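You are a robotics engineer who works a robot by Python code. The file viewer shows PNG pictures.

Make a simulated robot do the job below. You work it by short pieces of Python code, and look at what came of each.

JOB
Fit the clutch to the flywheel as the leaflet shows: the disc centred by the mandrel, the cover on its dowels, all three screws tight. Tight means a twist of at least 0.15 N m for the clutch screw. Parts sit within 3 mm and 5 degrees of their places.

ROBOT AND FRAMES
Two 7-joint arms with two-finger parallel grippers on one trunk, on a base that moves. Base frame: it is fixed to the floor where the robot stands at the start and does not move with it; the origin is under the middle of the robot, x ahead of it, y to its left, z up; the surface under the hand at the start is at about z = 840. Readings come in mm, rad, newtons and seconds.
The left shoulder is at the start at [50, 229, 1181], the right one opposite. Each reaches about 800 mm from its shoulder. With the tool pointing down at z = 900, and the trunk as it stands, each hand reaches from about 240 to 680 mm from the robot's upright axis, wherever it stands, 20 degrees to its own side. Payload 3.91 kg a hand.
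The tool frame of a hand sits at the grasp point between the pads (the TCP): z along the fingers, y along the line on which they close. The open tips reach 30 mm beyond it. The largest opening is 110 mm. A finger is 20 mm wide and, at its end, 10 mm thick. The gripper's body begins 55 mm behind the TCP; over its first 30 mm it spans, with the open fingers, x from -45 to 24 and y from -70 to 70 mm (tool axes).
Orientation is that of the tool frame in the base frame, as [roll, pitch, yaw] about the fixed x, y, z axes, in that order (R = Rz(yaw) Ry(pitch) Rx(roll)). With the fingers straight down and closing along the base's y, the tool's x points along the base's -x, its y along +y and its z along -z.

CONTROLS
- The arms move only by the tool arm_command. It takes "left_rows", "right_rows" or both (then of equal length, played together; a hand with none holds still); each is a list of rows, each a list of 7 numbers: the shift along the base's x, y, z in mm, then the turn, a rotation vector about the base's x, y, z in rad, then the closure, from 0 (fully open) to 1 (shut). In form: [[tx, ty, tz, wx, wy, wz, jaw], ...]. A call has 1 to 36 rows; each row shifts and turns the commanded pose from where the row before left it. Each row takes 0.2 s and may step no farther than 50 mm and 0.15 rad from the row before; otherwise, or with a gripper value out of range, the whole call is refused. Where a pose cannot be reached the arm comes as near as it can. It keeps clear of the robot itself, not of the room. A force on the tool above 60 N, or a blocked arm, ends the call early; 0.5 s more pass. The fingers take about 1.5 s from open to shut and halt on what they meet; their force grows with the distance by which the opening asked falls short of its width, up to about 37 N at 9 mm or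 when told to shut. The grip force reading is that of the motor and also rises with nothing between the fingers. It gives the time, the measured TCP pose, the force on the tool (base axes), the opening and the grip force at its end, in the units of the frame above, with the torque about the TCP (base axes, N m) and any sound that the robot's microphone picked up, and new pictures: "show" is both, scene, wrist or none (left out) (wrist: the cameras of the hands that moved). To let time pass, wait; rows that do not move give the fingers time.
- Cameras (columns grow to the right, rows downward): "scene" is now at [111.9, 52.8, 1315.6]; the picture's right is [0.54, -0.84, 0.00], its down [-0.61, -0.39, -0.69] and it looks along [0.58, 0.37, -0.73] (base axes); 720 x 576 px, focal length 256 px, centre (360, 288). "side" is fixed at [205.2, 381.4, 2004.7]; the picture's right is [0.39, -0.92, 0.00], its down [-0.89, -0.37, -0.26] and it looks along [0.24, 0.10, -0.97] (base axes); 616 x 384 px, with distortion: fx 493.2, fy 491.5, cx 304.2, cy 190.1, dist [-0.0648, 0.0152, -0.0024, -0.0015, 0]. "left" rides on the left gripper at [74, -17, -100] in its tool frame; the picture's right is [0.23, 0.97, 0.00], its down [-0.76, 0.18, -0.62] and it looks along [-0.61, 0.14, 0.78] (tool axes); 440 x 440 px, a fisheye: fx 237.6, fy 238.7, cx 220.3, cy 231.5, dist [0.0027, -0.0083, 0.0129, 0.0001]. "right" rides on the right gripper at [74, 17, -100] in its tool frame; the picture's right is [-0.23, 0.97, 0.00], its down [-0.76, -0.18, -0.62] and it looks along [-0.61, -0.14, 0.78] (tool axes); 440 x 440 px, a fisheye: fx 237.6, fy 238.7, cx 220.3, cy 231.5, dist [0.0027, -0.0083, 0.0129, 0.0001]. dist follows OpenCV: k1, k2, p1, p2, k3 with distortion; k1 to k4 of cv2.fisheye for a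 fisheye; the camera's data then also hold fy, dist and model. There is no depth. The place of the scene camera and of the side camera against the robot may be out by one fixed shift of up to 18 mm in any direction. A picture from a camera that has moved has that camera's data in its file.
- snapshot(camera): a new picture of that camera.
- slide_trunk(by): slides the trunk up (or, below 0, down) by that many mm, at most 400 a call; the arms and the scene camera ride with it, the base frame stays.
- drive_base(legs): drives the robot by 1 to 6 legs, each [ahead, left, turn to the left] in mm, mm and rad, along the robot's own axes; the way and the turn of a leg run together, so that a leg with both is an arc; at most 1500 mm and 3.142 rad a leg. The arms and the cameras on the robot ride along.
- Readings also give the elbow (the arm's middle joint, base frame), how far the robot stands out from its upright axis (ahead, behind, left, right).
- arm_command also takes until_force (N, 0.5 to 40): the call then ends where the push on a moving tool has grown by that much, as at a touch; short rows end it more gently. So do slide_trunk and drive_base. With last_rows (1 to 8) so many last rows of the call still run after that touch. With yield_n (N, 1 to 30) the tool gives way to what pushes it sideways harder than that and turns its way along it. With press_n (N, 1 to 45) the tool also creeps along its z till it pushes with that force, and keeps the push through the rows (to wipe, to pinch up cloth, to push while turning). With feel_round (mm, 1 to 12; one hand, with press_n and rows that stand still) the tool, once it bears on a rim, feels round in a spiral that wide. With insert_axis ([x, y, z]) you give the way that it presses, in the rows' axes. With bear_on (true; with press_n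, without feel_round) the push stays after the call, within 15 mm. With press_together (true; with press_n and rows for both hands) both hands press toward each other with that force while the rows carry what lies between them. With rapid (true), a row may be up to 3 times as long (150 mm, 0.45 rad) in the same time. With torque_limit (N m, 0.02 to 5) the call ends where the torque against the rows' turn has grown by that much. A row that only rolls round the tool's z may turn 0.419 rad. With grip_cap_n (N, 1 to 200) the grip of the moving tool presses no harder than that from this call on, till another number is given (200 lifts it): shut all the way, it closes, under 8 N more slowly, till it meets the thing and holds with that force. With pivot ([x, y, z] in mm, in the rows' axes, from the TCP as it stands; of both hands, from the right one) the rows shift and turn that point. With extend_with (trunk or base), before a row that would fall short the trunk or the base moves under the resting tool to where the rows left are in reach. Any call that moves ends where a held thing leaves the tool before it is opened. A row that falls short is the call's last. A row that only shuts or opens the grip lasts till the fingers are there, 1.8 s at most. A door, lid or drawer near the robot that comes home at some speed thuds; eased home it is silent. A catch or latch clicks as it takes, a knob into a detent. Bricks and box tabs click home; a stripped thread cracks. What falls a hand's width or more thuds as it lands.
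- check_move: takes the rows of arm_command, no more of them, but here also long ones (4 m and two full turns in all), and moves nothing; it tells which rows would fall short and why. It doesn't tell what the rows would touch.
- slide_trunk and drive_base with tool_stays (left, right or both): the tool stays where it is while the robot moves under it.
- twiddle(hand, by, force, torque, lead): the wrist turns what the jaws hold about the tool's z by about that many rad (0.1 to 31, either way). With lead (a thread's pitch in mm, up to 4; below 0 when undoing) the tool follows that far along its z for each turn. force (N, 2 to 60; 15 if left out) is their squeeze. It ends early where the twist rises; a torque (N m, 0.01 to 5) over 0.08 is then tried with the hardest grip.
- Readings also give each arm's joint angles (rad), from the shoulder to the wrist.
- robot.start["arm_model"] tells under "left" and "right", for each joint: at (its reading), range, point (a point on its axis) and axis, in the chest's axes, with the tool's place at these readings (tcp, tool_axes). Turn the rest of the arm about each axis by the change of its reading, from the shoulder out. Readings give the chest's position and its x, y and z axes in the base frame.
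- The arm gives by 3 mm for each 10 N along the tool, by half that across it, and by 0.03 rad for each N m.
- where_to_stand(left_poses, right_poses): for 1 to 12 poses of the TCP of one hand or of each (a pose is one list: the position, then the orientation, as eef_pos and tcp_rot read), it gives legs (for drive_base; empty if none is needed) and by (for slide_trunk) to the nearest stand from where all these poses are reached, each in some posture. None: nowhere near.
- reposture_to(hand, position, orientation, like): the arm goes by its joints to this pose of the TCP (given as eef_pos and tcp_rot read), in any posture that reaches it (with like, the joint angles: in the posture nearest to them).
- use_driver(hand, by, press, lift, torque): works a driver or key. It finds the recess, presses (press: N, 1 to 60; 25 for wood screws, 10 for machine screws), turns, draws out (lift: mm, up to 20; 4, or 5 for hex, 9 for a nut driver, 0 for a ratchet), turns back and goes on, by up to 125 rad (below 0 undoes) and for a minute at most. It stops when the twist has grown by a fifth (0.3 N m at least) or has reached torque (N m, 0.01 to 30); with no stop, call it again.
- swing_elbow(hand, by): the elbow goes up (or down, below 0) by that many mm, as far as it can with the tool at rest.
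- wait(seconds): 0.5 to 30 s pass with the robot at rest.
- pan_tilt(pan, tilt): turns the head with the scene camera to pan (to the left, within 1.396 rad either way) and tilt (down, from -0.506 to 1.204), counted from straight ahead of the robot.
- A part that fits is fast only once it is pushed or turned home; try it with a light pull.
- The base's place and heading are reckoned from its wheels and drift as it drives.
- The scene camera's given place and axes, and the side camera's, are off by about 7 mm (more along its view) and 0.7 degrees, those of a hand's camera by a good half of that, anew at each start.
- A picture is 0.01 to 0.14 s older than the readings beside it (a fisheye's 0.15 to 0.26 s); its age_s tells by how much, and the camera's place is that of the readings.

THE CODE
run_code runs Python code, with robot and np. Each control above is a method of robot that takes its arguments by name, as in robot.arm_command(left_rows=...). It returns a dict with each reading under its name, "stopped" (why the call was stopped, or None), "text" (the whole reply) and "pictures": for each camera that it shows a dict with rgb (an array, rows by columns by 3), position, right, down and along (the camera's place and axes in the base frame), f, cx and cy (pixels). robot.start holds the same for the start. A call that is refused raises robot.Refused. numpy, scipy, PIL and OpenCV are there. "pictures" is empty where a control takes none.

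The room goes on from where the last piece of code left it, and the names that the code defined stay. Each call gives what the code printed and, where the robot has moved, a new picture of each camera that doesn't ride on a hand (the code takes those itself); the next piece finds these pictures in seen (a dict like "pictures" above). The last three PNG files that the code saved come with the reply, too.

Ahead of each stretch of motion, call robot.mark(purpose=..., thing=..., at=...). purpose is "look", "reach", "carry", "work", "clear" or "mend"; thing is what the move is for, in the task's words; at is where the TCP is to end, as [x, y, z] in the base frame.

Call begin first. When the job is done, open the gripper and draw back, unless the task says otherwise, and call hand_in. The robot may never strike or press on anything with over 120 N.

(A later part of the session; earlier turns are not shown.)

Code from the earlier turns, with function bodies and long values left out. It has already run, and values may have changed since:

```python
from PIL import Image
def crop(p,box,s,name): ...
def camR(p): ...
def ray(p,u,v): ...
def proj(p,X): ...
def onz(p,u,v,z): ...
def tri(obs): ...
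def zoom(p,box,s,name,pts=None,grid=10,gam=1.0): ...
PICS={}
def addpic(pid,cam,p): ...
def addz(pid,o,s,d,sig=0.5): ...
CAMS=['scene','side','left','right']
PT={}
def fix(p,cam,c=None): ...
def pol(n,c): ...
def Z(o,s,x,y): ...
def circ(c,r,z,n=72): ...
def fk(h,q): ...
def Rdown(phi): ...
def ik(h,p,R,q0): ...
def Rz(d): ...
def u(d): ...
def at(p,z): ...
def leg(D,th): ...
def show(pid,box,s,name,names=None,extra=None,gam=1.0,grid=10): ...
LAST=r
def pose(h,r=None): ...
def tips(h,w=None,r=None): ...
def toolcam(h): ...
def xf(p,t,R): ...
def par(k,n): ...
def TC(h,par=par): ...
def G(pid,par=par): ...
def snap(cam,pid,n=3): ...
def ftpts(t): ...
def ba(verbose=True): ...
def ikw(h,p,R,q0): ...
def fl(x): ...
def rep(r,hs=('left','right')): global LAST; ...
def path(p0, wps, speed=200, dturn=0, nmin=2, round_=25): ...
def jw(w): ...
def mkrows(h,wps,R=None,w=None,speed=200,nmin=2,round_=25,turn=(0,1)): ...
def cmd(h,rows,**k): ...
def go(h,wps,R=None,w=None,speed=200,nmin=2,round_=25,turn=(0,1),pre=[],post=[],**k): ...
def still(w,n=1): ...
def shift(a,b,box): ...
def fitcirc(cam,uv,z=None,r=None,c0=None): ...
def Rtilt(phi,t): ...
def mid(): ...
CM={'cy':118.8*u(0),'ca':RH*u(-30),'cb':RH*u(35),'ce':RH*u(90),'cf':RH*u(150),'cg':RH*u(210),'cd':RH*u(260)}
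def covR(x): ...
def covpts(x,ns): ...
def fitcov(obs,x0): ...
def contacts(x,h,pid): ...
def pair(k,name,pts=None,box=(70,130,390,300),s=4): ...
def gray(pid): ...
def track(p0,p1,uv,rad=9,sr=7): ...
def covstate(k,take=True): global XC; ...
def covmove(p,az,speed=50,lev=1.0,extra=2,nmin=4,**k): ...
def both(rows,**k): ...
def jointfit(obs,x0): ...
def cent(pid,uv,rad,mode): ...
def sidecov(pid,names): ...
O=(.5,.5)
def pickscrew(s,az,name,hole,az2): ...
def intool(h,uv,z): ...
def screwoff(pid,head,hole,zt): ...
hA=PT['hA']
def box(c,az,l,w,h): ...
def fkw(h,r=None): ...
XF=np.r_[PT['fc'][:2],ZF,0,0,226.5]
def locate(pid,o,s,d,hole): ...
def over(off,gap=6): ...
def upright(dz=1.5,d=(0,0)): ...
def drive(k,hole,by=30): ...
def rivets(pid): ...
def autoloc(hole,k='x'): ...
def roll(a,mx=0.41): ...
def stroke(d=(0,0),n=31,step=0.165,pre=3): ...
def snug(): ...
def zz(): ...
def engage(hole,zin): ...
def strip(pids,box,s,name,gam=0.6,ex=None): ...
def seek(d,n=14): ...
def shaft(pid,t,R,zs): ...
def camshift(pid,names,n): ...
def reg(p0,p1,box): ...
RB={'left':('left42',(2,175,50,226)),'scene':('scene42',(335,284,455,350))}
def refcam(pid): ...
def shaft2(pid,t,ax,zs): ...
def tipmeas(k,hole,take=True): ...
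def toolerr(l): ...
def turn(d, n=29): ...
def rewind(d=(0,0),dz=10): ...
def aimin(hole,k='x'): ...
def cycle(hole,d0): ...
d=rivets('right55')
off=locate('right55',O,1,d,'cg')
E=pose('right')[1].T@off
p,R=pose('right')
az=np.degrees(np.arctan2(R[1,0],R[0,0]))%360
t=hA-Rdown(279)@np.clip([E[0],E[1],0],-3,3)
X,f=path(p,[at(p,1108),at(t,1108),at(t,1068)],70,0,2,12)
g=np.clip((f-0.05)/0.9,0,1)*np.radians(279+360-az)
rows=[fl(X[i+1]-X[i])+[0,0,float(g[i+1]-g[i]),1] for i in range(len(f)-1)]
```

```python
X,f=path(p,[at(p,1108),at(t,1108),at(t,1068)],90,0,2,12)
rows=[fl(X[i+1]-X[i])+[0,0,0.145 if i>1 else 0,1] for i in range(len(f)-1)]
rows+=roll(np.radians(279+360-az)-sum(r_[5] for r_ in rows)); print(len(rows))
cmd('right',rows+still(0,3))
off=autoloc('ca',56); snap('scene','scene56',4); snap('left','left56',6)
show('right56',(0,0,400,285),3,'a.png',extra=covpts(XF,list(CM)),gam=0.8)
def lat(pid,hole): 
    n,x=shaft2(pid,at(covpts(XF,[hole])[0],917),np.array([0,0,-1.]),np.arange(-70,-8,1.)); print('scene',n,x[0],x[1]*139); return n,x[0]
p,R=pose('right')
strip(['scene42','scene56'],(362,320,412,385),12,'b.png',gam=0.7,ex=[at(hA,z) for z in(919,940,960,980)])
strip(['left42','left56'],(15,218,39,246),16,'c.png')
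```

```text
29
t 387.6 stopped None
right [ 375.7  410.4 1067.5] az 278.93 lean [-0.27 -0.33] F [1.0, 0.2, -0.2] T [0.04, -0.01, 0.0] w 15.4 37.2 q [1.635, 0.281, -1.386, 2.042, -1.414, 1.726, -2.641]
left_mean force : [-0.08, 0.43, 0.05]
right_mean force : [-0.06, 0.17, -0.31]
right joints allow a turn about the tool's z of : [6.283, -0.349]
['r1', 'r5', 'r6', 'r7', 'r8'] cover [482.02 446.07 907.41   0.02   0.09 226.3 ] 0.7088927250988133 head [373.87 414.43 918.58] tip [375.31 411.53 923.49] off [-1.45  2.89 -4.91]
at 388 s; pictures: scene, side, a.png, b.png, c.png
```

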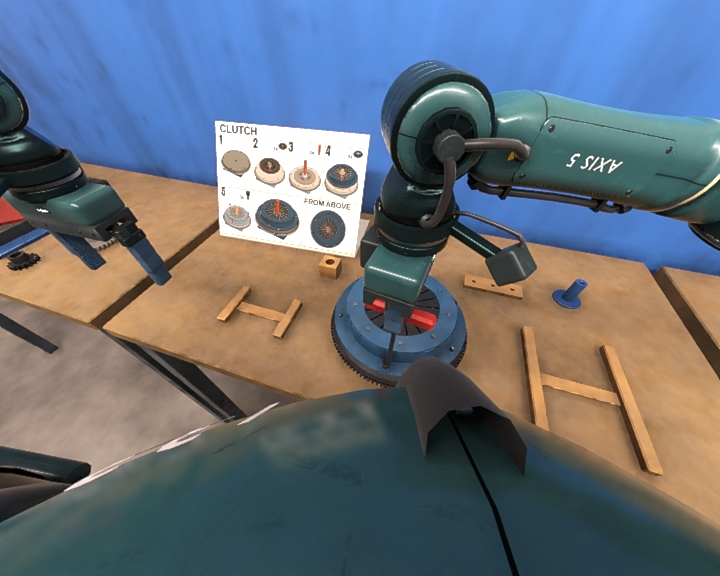

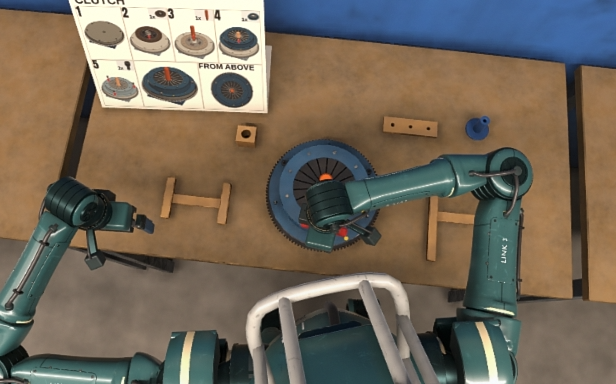

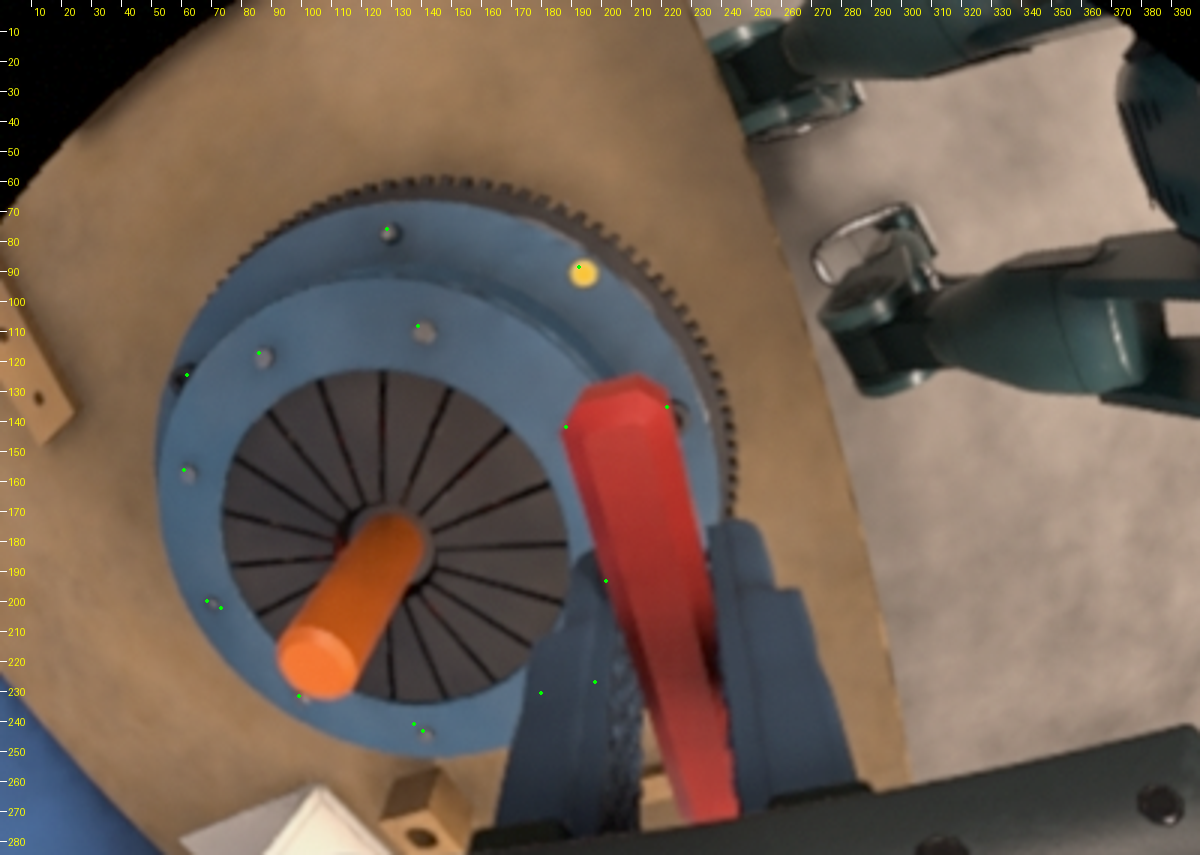

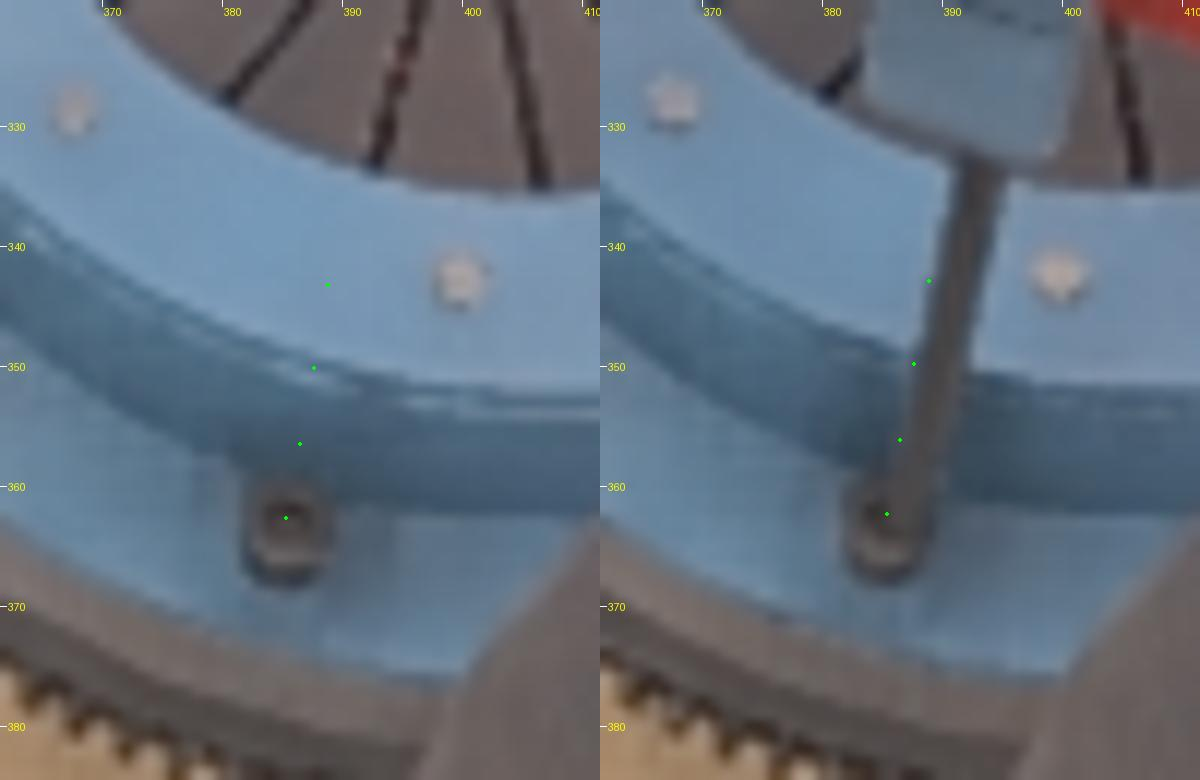

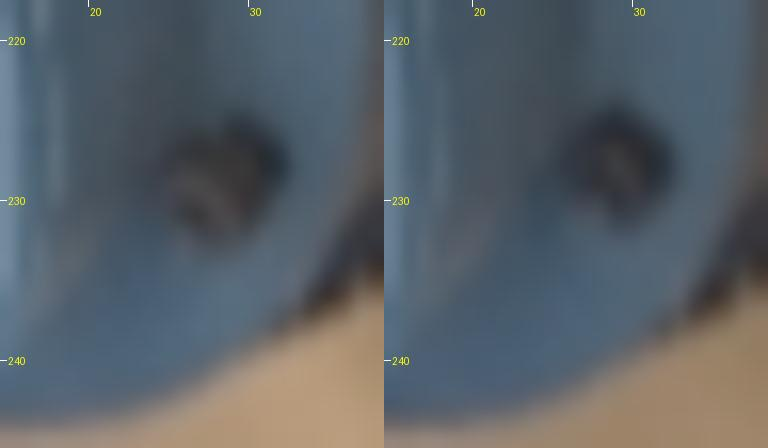

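```python
RB['scene']=('scene42',(328,322,378,385))
robot.mark(purpose='work',thing='third screw',at=fl(at(hA,1055)))
LB=0.
def measA(k='x'):
    off=autoloc('ca',k)[:2]; snap('scene','scene'+str(k),4); n,x=lat('scene'+str(k),'ca')
    d=off+0.7*(-(x-LB)-off@n)*n; print('d',d); return d
d=measA(56)
cmd('right',[[d[0]/2,d[1]/2,-0.7,0,0,0,1]]*2+still(0,2))
d=measA(57)
if np.linalg.norm(d)<2:
    seek(d)
snap('scene','scene58',4)
strip(['scene57','scene58'],(362,320,412,385),10,'b.png',gam=0.7)
```

```text
['r1', 'r5', 'r6', 'r7', 'r8'] cover [482.02 446.08 907.39   0.03   0.1  226.31] 0.7238285943265556 head [373.87 414.42 918.56] tip [375.31 411.53 923.49] off [-1.44  2.89 -4.93]
scene [ 0.35 -0.94] 3.1531890707743297 0.10276276439175305
d [-1.43  2.85]
t 388.5 stopped None
right [ 374.8  413.  1067.3] az 278.87 lean [-0.08 -0.48] F [0.2, -0.1, 0.2] T [-0.08, -0.01, 0.01] w 15.4 37.0 q [1.635, 0.271, -1.391, 2.037, -1.417, 1.724, -2.634]
left_mean force : [-0.13, -0.16, -0.2]
right_mean force : [-0.02, 0.05, -0.39]
right joints allow a turn about the tool's z of : [6.283, -0.349]
['r1', 'r5', 'r6', 'r7', 'r8'] cover [483.48 446.36 908.08   0.14   0.08 226.43] 0.8618950902970122 head [375.39 414.45 919.15] tip [374.91 413.77 923.29] off [ 0.48  0.67 -4.14]
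scene [ 0.35 -0.94] 0.13813513686530168 -0.5626950297547721
d [0.56 0.46]
t 392.5 stopped None
right [ 375.   414.6 1062.4] az 214.76 lean [-0.55 -0.41] F [0.0, -1.1, 3.4] T [-0.23, 0.03, 0.02] w 15.4 36.9 q [1.669, 0.279, -1.435, 2.037, -1.4, 1.674, -1.527]
right joints allow a turn about the tool's z of : [5.411, -1.396]
z 1061.7073412612333
at 393 s; pictures: scene, side, b.png
```

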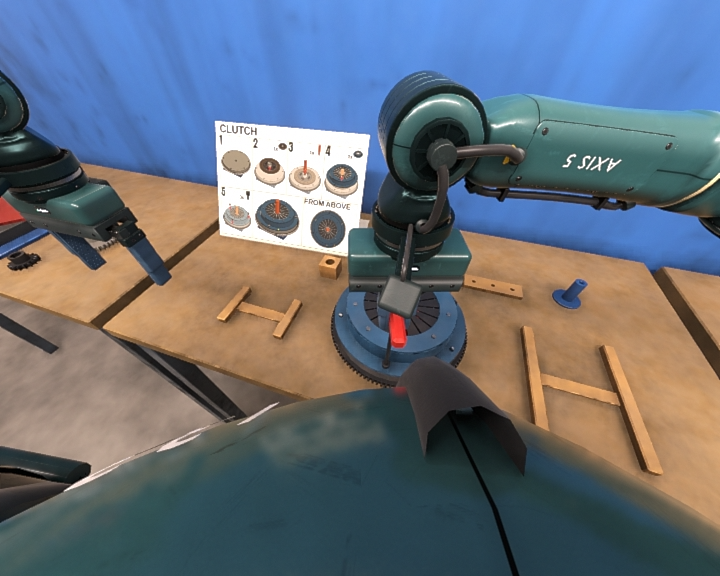

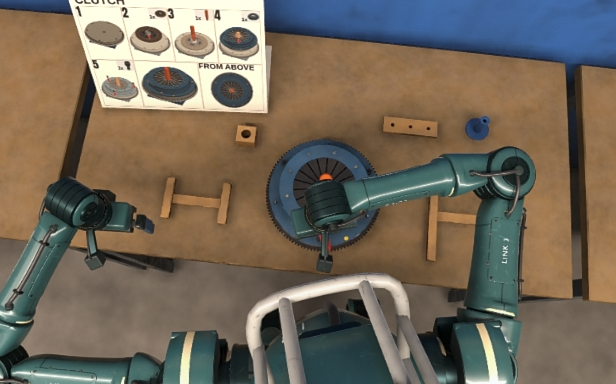

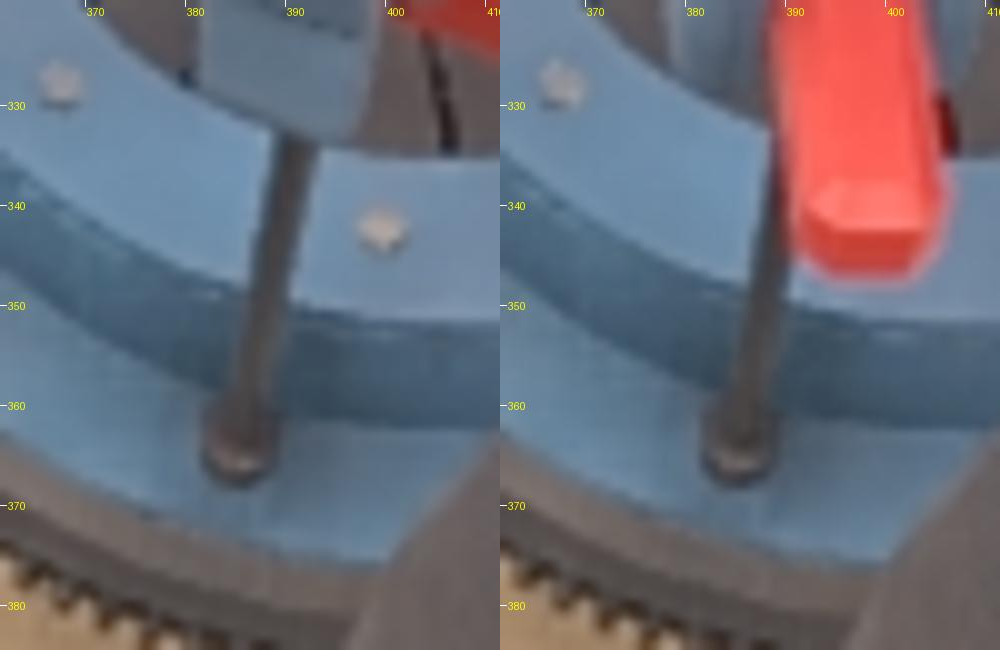

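```python
cmd('right',[[0,0,0,0,0,-0.12,1]]+[[0,0,0,0,0,-0.165,1]]*25+still(0,2),press_n=5,torque_limit=0.25); print('z',zz())
snap('scene','scene59',4); lat('scene59','ca'); off=autoloc('ca',59); print(pose('right')[1].T@off)
strip(['scene58','scene59'],(362,320,412,385),10,'b.png',gam=0.7)
```

```text
t 398.4 stopped None
right [ 374.7  414.  1060.4] az 331.41 lean [ 0.12 -0.5 ] F [0.3, -1.7, 3.2] T [-0.18, 0.04, 0.02] w 15.4 36.8 q [1.923, 0.278, -1.667, 2.037, -1.26, 1.435, 2.665]
left_mean force : [0.06, 0.02, 0.29]
right_mean force : [-0.24, -1.51, 4.39]
right joints allow a turn about the tool's z of : [0.349, -5.76]
z 1060.2440251633268
scene [ 0.35 -0.94] 0.6373877447533949 0.8926962215077333
['r1', 'r2', 'r3', 'r4', 'r5', 'r8', 'r9'] cover [481.17 446.58 905.9    0.09   0.22 226.28] 1.1633386846455702 head [373.03 414.97 917.25] tip [373.62 414.19 916.39] off [-0.6   0.78  0.86]
[-0.89 -0.4  -0.87]
at 398 s; pictures: scene, side, b.png
```

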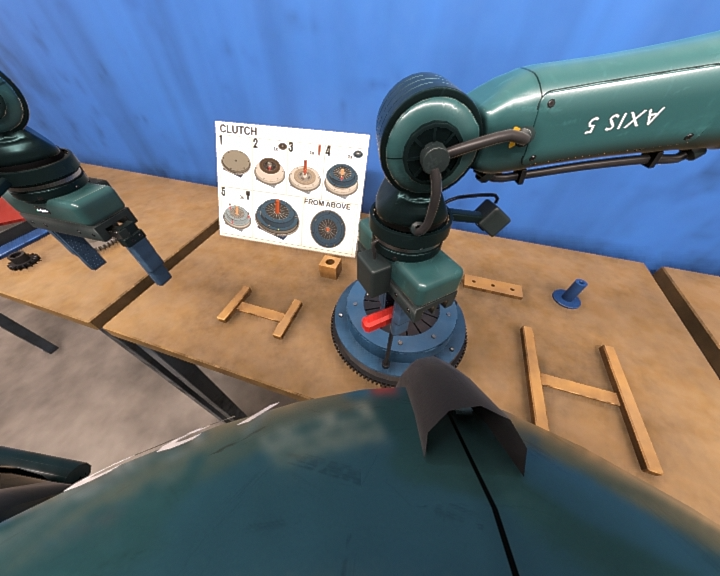

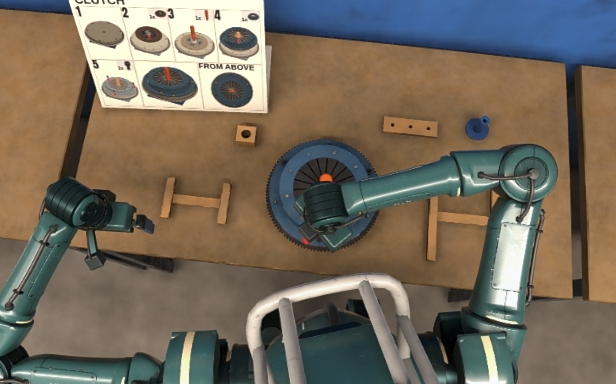

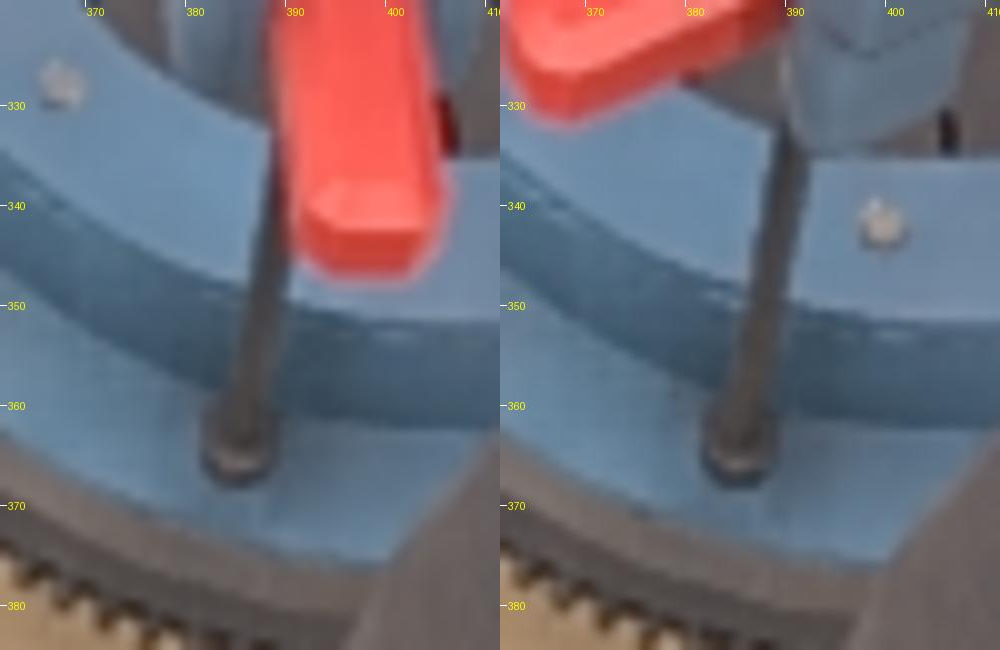

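```python
LB=0.7
def cycleA():
    z0=zz(); rewind((0,0)); d=measA()
    if np.linalg.norm(d)>5: return 'aim'
    if np.linalg.norm(d)>1.5: cmd('right',[[d[0],d[1],0,0,0,0,1]]); f=0
    else: f=1
    cmd('right',[[f*d[0],f*d[1],0,0,0,0,1]]+still(0,2)+[[0,0,0,0,0,-0.05,1]]*3,press_n=4,torque_limit=0.25); print('z',zz())
    if LAST['stopped'] is None:
        if zz()>z0+2.0: return 'high'
        turn(np.zeros(2))
    return LAST['stopped']
for i in range(2):
    st=cycleA(); print('==',st)
    if st or LAST['right_wrist_torque'][2]>0.09: break
```

```text
t 402.1 stopped None
right [ 374.9  414.  1070.1] az 276.23 lean [-0.   -0.29] F [-0.7, 0.4, -1.1] T [-0.02, -0.03, 0.01] w 15.4 37.2 q [1.62, 0.265, -1.365, 2.033, -1.424, 1.749, -2.585]
left_mean force : [0.04, 0.31, 0.12]
right_mean force : [0.78, -0.01, -0.78]
right joints allow a turn about the tool's z of : [6.283, -0.349]
['r1', 'r5', 'r6', 'r7', 'r8'] cover [482.99 448.97 907.62   0.11   0.04 227.31] 0.7668529168826788 head [375.4  415.41 918.62] tip [375.28 415.23 926.09] off [ 0.12  0.18 -7.47]
scene [ 0.35 -0.94] 0.20578496240322922 1.3094828221625914
d [ 0.27 -0.23]
t 403.7 stopped None
right [ 375.5  412.8 1063.5] az 267.41 lean [-0.34 -0.5 ] F [-0.5, -1.9, 0.2] T [-0.21, 0.09, -0.03] w 15.4 37.0 q [1.614, 0.269, -1.381, 2.037, -1.433, 1.737, -2.436]
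right joints allow a turn about the tool's z of : [6.283, -0.524]
z 1062.9118242822487
== high
at 404 s; pictures: scene, side
```

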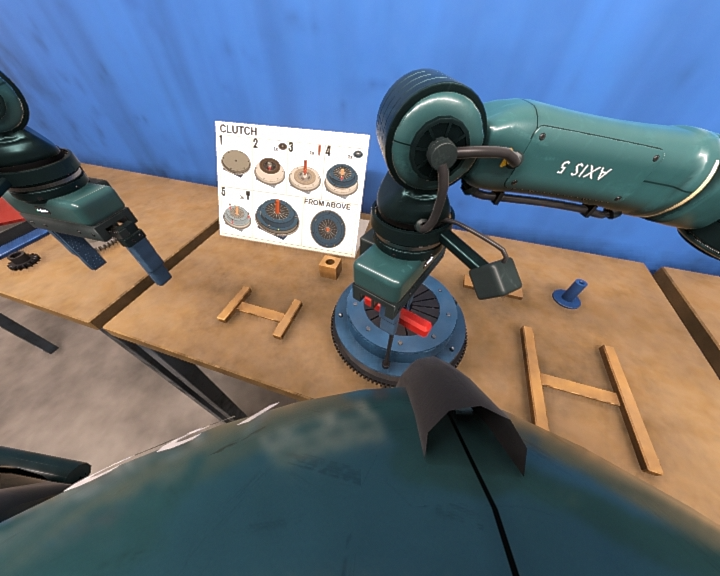

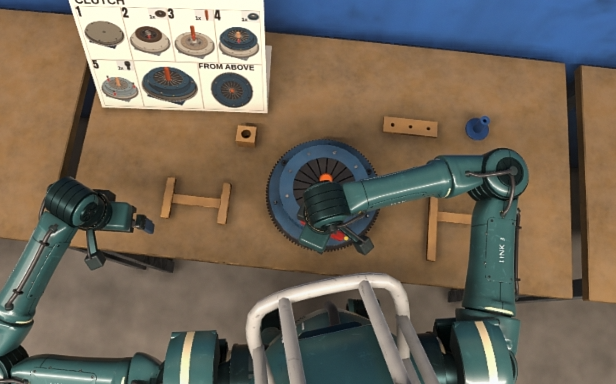

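```python
cmd('right',[[-0.2,-0.5,0,0,0,0,1]]*2+[[0,0,0,0,0,-a,1] for a in[.05,.12]+[.165]*30],press_n=5,torque_limit=0.25); print('z',zz())
snap('scene','scene60',4); lat('scene60','ca')
strip(['scene59','scene60'],(362,320,412,385),10,'b.png',gam=0.7)
```

```text
t 411.0 stopped None
right [ 375.1  411.6 1059.7] az 333.99 lean [ 0.3  -0.31] F [-0.1, -0.2, 3.0] T [0.02, -0.02, -0.01] w 15.4 37.2 q [1.869, 0.286, -1.621, 2.047, -1.3, 1.478, 2.641]
right joints allow a turn about the tool's z of : [0.349, -5.585]
z 1059.2688627954778
scene [ 0.35 -0.94] 0.8182185962339154 0.4319757971824626
at 411 s; pictures: scene, side, b.png
```

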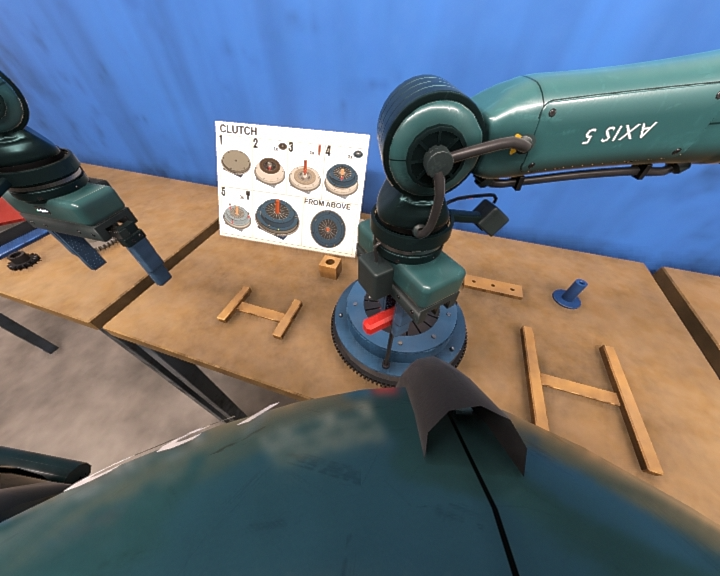

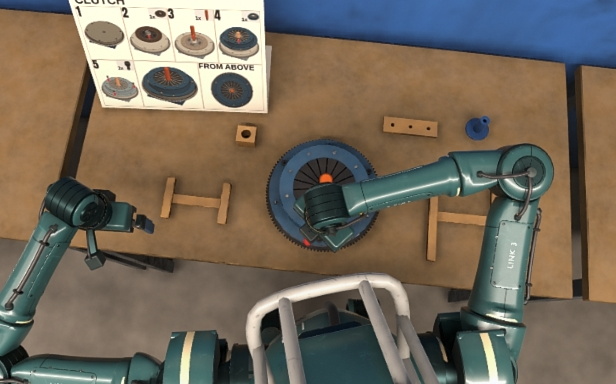

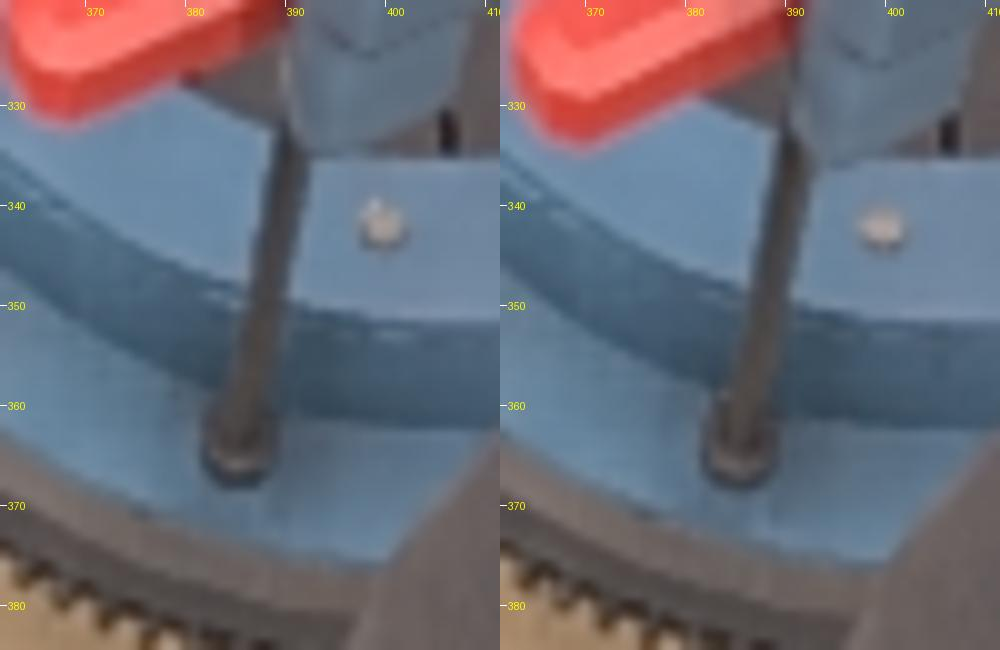

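```python
LB=1.0
def cycleA():
    z0=zz(); rewind((0,0),9); d=measA()
    if np.linalg.norm(d)>5: return 'aim'
    if np.linalg.norm(d)>1.5: cmd('right',[[d[0],d[1],0,0,0,0,1]]); f=0
    else: f=1
    cmd('right',[[f*d[0],f*d[1],0,0,0,0,1]]+still(0,2)+[[0,0,0,0,0,-a,1] for a in[.04,.05,.12]+[.17]*30],press_n=5,torque_limit=0.25); print('z',zz())
    if LAST['stopped'] is None and zz()>z0+0.7: return 'high'
    return LAST['stopped']
for i in range(3):
    st=cycleA(); print('==',st)
    if st or LAST['right_wrist_torque'][2]>0.09: break
snap('scene','scene61',4)
strip(['scene60','scene61'],(362,320,412,385),10,'b.png',gam=0.7)
```

```text
t 414.6 stopped None
right [ 373.3  412.6 1067.1] az 278.98 lean [ 0.24 -0.54] F [-0.5, -0.3, 0.1] T [-0.01, -0.03, -0.04] w 15.4 36.6 q [1.609, 0.262, -1.361, 2.037, -1.433, 1.758, -2.628]
left_mean force : [0.2, 0.12, -0.03]
right_mean force : [0.46, 0.03, -0.28]
right joints allow a turn about the tool's z of : [6.283, -0.349]
['r1', 'r5', 'r6', 'r7', 'r8'] cover [482.26 447.48 911.72   0.15  -0.83 226.75] 7.393286781102883 head [374.2  414.97 921.08] tip [374.19 413.21 923.09] off [ 0.01  1.76 -2.01]
scene [ 0.35 -0.94] 0.5701163323467527 0.8061016522631574
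d [0.52 0.4 ]
t 422.2 stopped None
right [ 375.1  412.9 1059.5] az 334.62 lean [ 0.12 -0.41] F [-0.2, 0.2, 2.2] T [-0.03, 0.02, 0.02] w 15.4 37.4 q [1.845, 0.284, -1.602, 2.044, -1.314, 1.501, 2.634]
right joints allow a turn about the tool's z of : [0.349, -5.585]
z 1058.825131852002
== None
t 425.9 stopped None
right [ 375.1  412.1 1065.2] az 279.16 lean [-0.2  -0.44] F [0.0, 0.1, -1.0] T [0.01, -0.01, 0.02] w 15.4 37.3 q [1.587, 0.265, -1.351, 2.04, -1.449, 1.768, -2.635]
left_mean force : [-0.49, -0.26, 0.36]
right_mean force : [-0.17, -0.22, -0.44]
right joints allow a turn about the tool's z of : [6.283, -0.349]
['r1', 'r5', 'r6', 'r7', 'r8'] cover [482.03 446.1  912.65   0.23  -1.09 226.22] 9.941986636848227 head [373.63 414.58 921.47] tip [374.9  412.97 921.19] off [-1.27  1.61  0.28]
scene [ 0.35 -0.94] 0.5424859877648666 -0.42644781244241026
d [-0.68  0.03]
t 433.5 stopped None
right [ 375.5  412.5 1057.5] az 334.96 lean [ 0.2  -0.26] F [-0.2, 0.4, 6.3] T [-0.04, 0.04, 0.03] w 15.4 37.0 q [1.794, 0.288, -1.566, 2.051, -1.349, 1.539, 2.644]
right joints allow a turn about the tool's z of : [0.349, -5.585]
z 1057.4862333887145
== None
t 437.2 stopped None
right [ 373.4  412.3 1065.7] az 279.61 lean [ 0.19 -0.55] F [0.7, 0.2, -1.3] T [0.0, 0.0, 0.0] w 15.4 37.2 q [1.646, 0.267, -1.398, 2.039, -1.415, 1.717, -2.646]
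left_mean force : [0.31, 0.33, 0.06]
right_mean force : [0.17, 0.02, -0.67]
right joints allow a turn about the tool's z of : [6.283, -0.349]
['r1', 'r5', 'r6', 'r7', 'r8'] cover [482.33 446.77 907.47   0.09   0.09 227.02] 0.7916663754002348 head [374.58 413.76 918.6 ] tip [374.14 412.89 921.69] off [ 0.44  0.87 -3.09]
scene [ 0.35 -0.94] 0.04020384702606404 -0.1563596379077325
d [ 0.84 -0.19]
t 444.2 stopped stopped in row 33 (right hand): the torque grew by the amount asked; the commanded pose is now the measured one
right [ 374.6  411.5 1056.2] az 23.78 lean [0.52 0.39] F [0.8, 0.8, 0.3] T [0.01, -0.03, 0.0] w 15.4 37.1 q [1.845, 0.293, -1.6, 2.061, -1.326, 1.492, 1.789]
right joints allow a turn about the tool's z of : [1.222, -4.712]
stopped in row 33 (right hand) : the torque grew by the amount asked; the commanded pose is now the measured one
z 1056.85480433455
== stopped in row 33 (right hand): the torque grew by the amount asked; the commanded pose is now the measured one
at 444 s; pictures: scene, side, b.png
```

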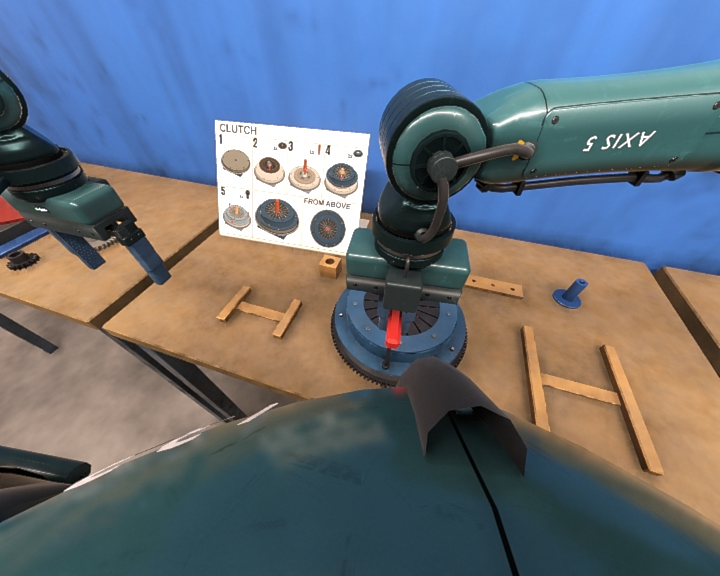

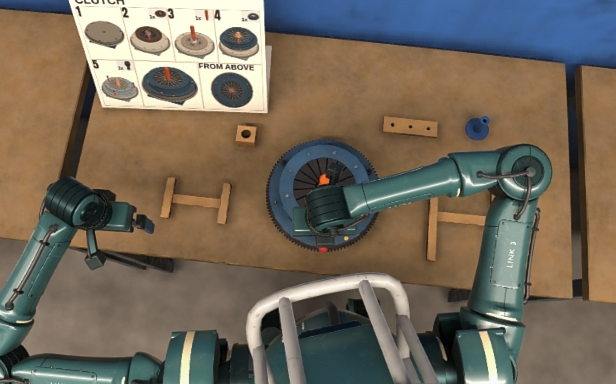

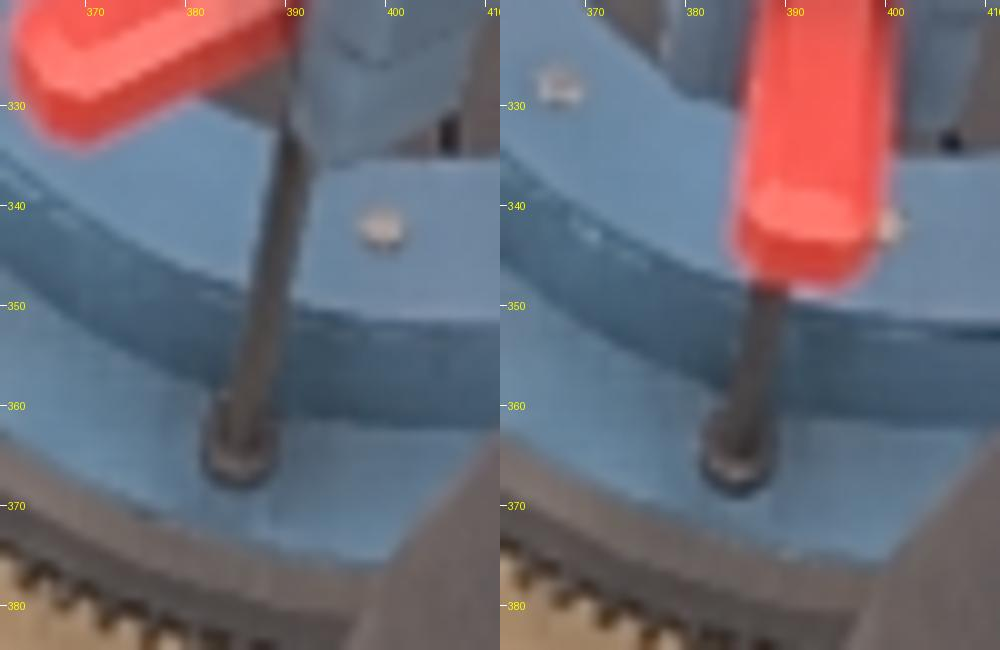

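```python
snug()
snap('right','right62'); show('right62',(40,0,400,285),3,'a.png',extra=covpts(XF,list(CM)),gam=0.8)
d=rivets('right62'); print(list(d)); off=locate('right62',O,1,d,'ca'); print(pose('right')[1].T@off)
for pid in['right39','right41','right44','right46','right47','right50','right55','right62']:
    d=rivets(pid); print(pid,fitcov([(pid,O,1,d)],XF))
```

```text
t 446.2 stopped stopped in row 8 (right hand): the torque grew by the amount asked; the commanded pose is now the measured one
right [ 374.2  412.1 1056.8] az 15.53 lean [0.59 0.01] F [-0.8, -0.3, -0.3] T [-0.02, 0.02, 0.02] w 15.4 37.2 q [1.854, 0.286, -1.609, 2.056, -1.319, 1.487, 1.929]
right joints allow a turn about the tool's z of : [1.92, -4.887]
stopped in row 8 (right hand) : the torque grew by the amount asked; the commanded pose is now the measured one
fk z [ 374.1   412.6  1057.44]
['r1', 'r2', 'r3', 'r4', 'r5', 'r6']
cover [481.24 445.58 907.39  -0.04   0.05 227.07] 0.49773545464146063 head [373.51 412.51 918.5 ] tip [373.7  412.2  912.79] off [-0.19  0.31  5.72]
[-0.04 -0.34 -5.72]
right39 (array([483.12, 444.51, 906.78,   0.18,   0.34, 226.4 ]), 0.07)
right41 (array([484.75, 442.91, 906.63,   0.17,   0.16, 226.25]), 0.06)
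right44 (array([481.49, 443.42, 908.24,   0.01,   0.23, 227.45]), 0.07)
right46 (array([483.07, 446.74, 907.29,   0.22,   0.09, 226.45]), 0.06)
right47 (array([483.78, 446.36, 907.05,   0.4 ,   0.15, 226.45]), 0.04)
right50 (array([483.13, 445.6 , 906.23,   0.16,   0.1 , 226.32]), 0.07)
right55 (array([483.69, 446.23, 908.29,  -0.53,  -0.06, 226.23]), 0.12)
right62 (array([480.84, 445.49, 907.14,  -0.21,   0.82, 227.09]), 0.1)
at 446 s; pictures: scene, side, a.png
```

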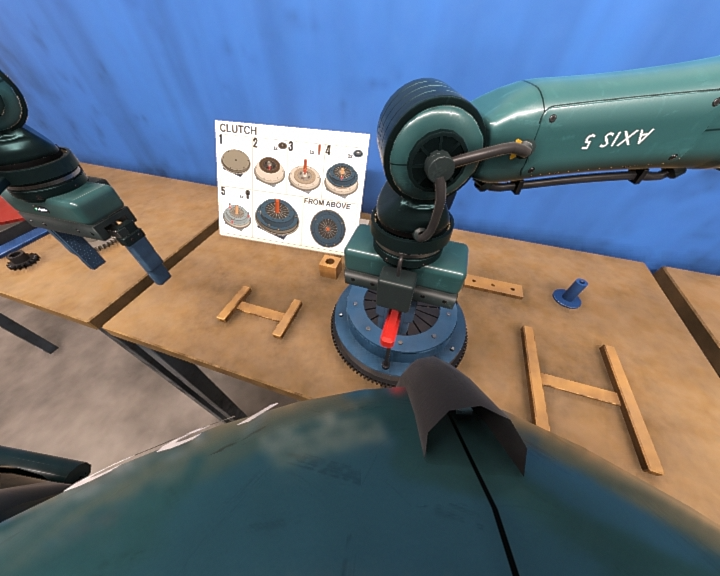

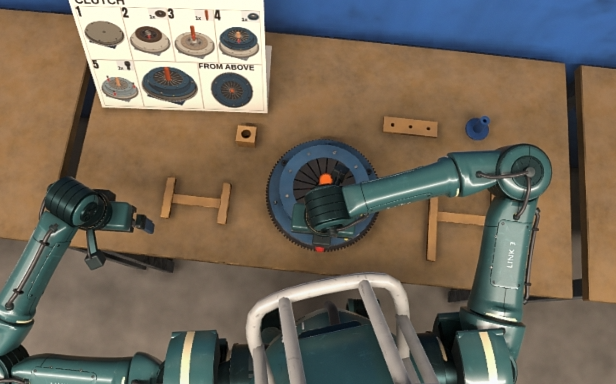

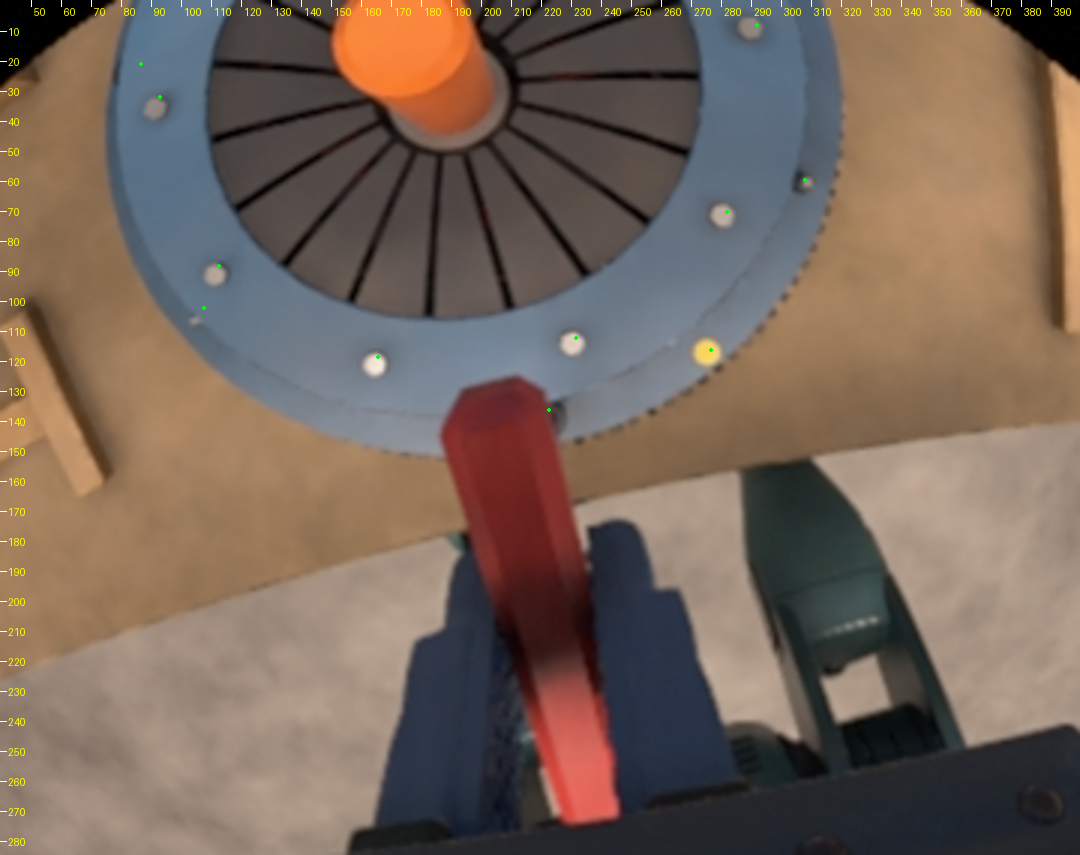

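```python
hold=PT['hold']; robot.mark(purpose='carry',thing='hex key',at=fl(at(hold,990)))
p,R=pose('right'); t=hold-Rdown(106.5)@np.array([-1.9,-0.8,0])
go('right',[at(p,1115),at(t,1105),at(t,1056)],Rdown(106.5),0,speed=170,round_=22,turn=(0.08,0.88),post=still(0,3))
for c in CAMS: snap(c,c+'63',4)
p,R=pose('right')
show('right63',(150,90,310,285),5,'a.png',extra=np.vstack([circ(hold,11.8,898.3,16),circ(hold,29.3,845,32)]),gam=0.8)
show('scene63',(545,180,690,320),8,'b.png',['hold'],extra=[p+R@[0,0,z] for z in range(4,150,10)])
ims=[]
for k,z in(('scene42',919.5),('scene63',915.3)):
    cam=refcam(k); zoom(PICS[k][1],(372,350,398,376),20,'tmp.jpg',proj(cam,np.vstack([circ(hA,6.5,z,12),circ(hA,6.5,z-8,12)])),gam=0.7); ims.append(np.array(Image.open('tmp.jpg')))
Image.fromarray(np.hstack(ims)).save('c.png')
```

```text
t 450.9 stopped None
right [ 799.2  154.5 1055.8] az 106.46 lean [ 0.03 -0.23] F [1.0, 0.9, -0.3] T [0.02, 0.04, 0.01] w 15.4 37.0 q [1.658, 0.78, -1.517, 0.906, -1.599, 1.705, -1.286]
left_mean force : [-0.03, -0.02, -0.22]
right_mean force : [0.21, -0.13, -0.72]
right joints allow a turn about the tool's z of : [4.189, -1.571]
at 451 s; pictures: scene, side, a.png, b.png, c.png
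```

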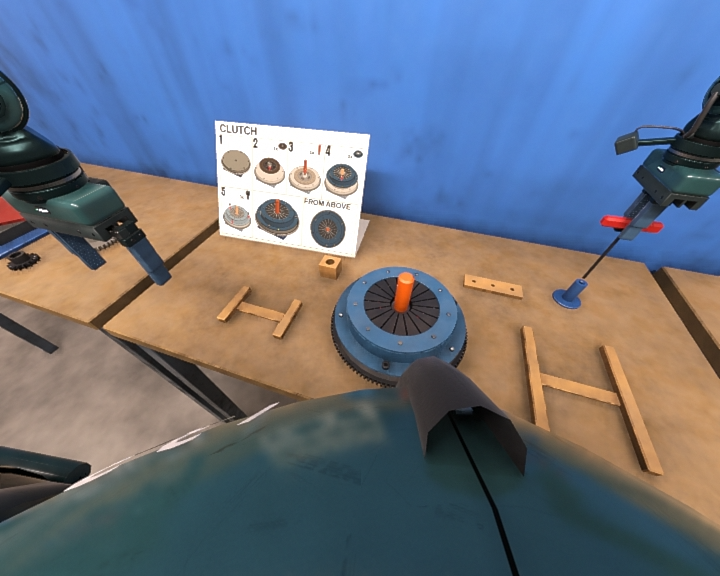

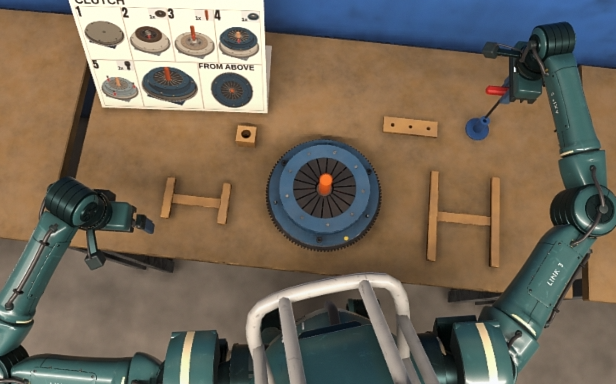

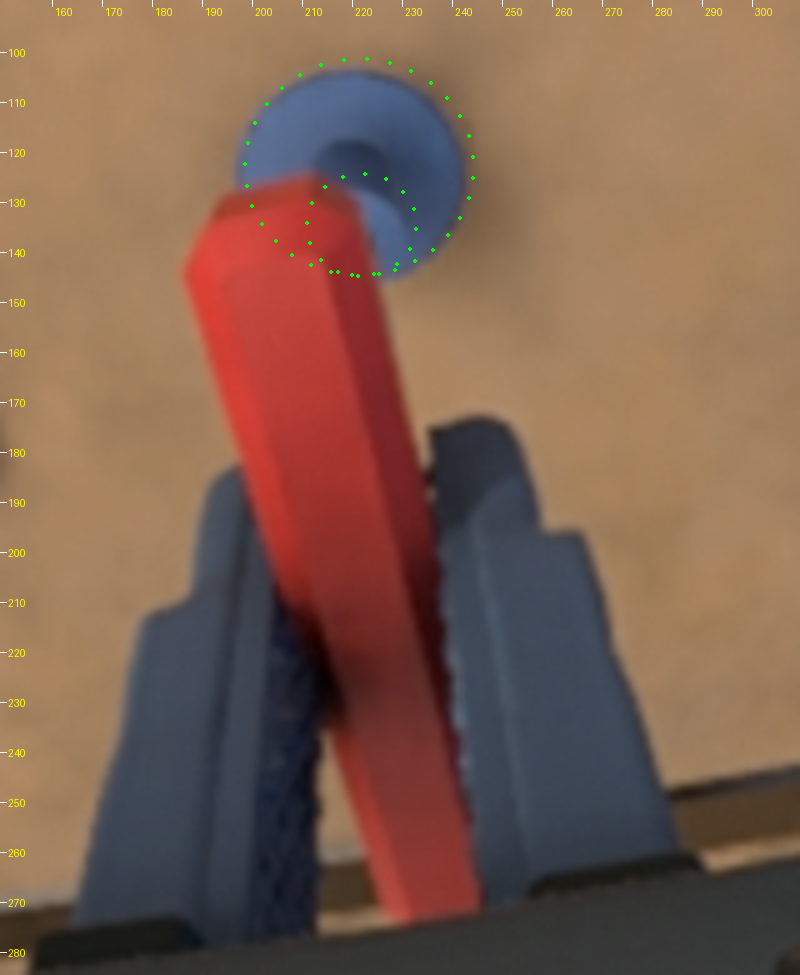

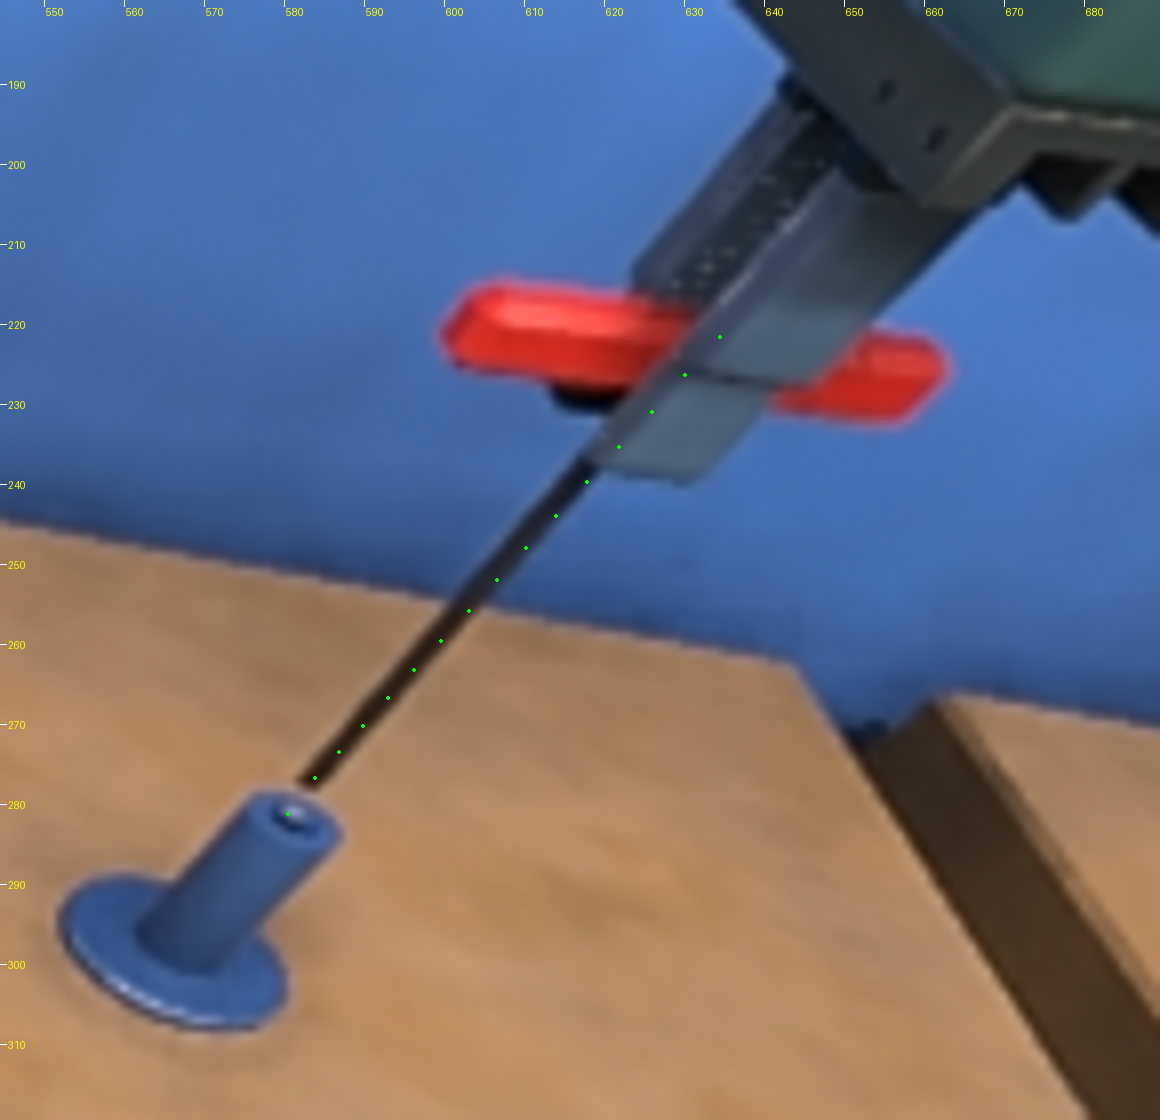

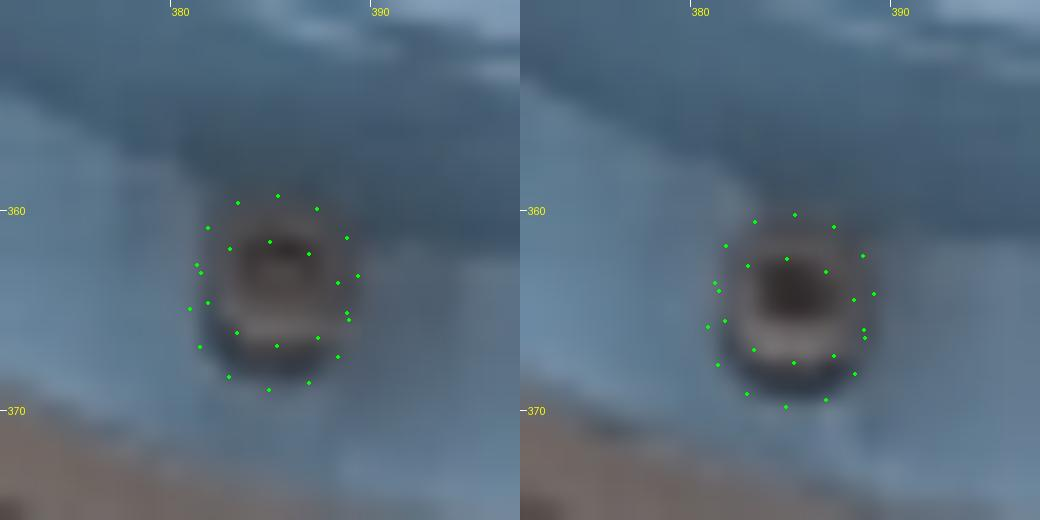

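```python
print(pose('right'))
print(PT['hold'], hold)
```

```text
(array([ 799.2,  154.5, 1055.8]), array([[-0.28,  0.96,  0.  ],
       [ 0.96,  0.28, -0.  ],
       [-0.  , -0.  , -1.  ]]))
[799.05 152.68 898.45] [799.05 152.68 898.45]
at 451 s; pictures: none, as the robot has not moved
```

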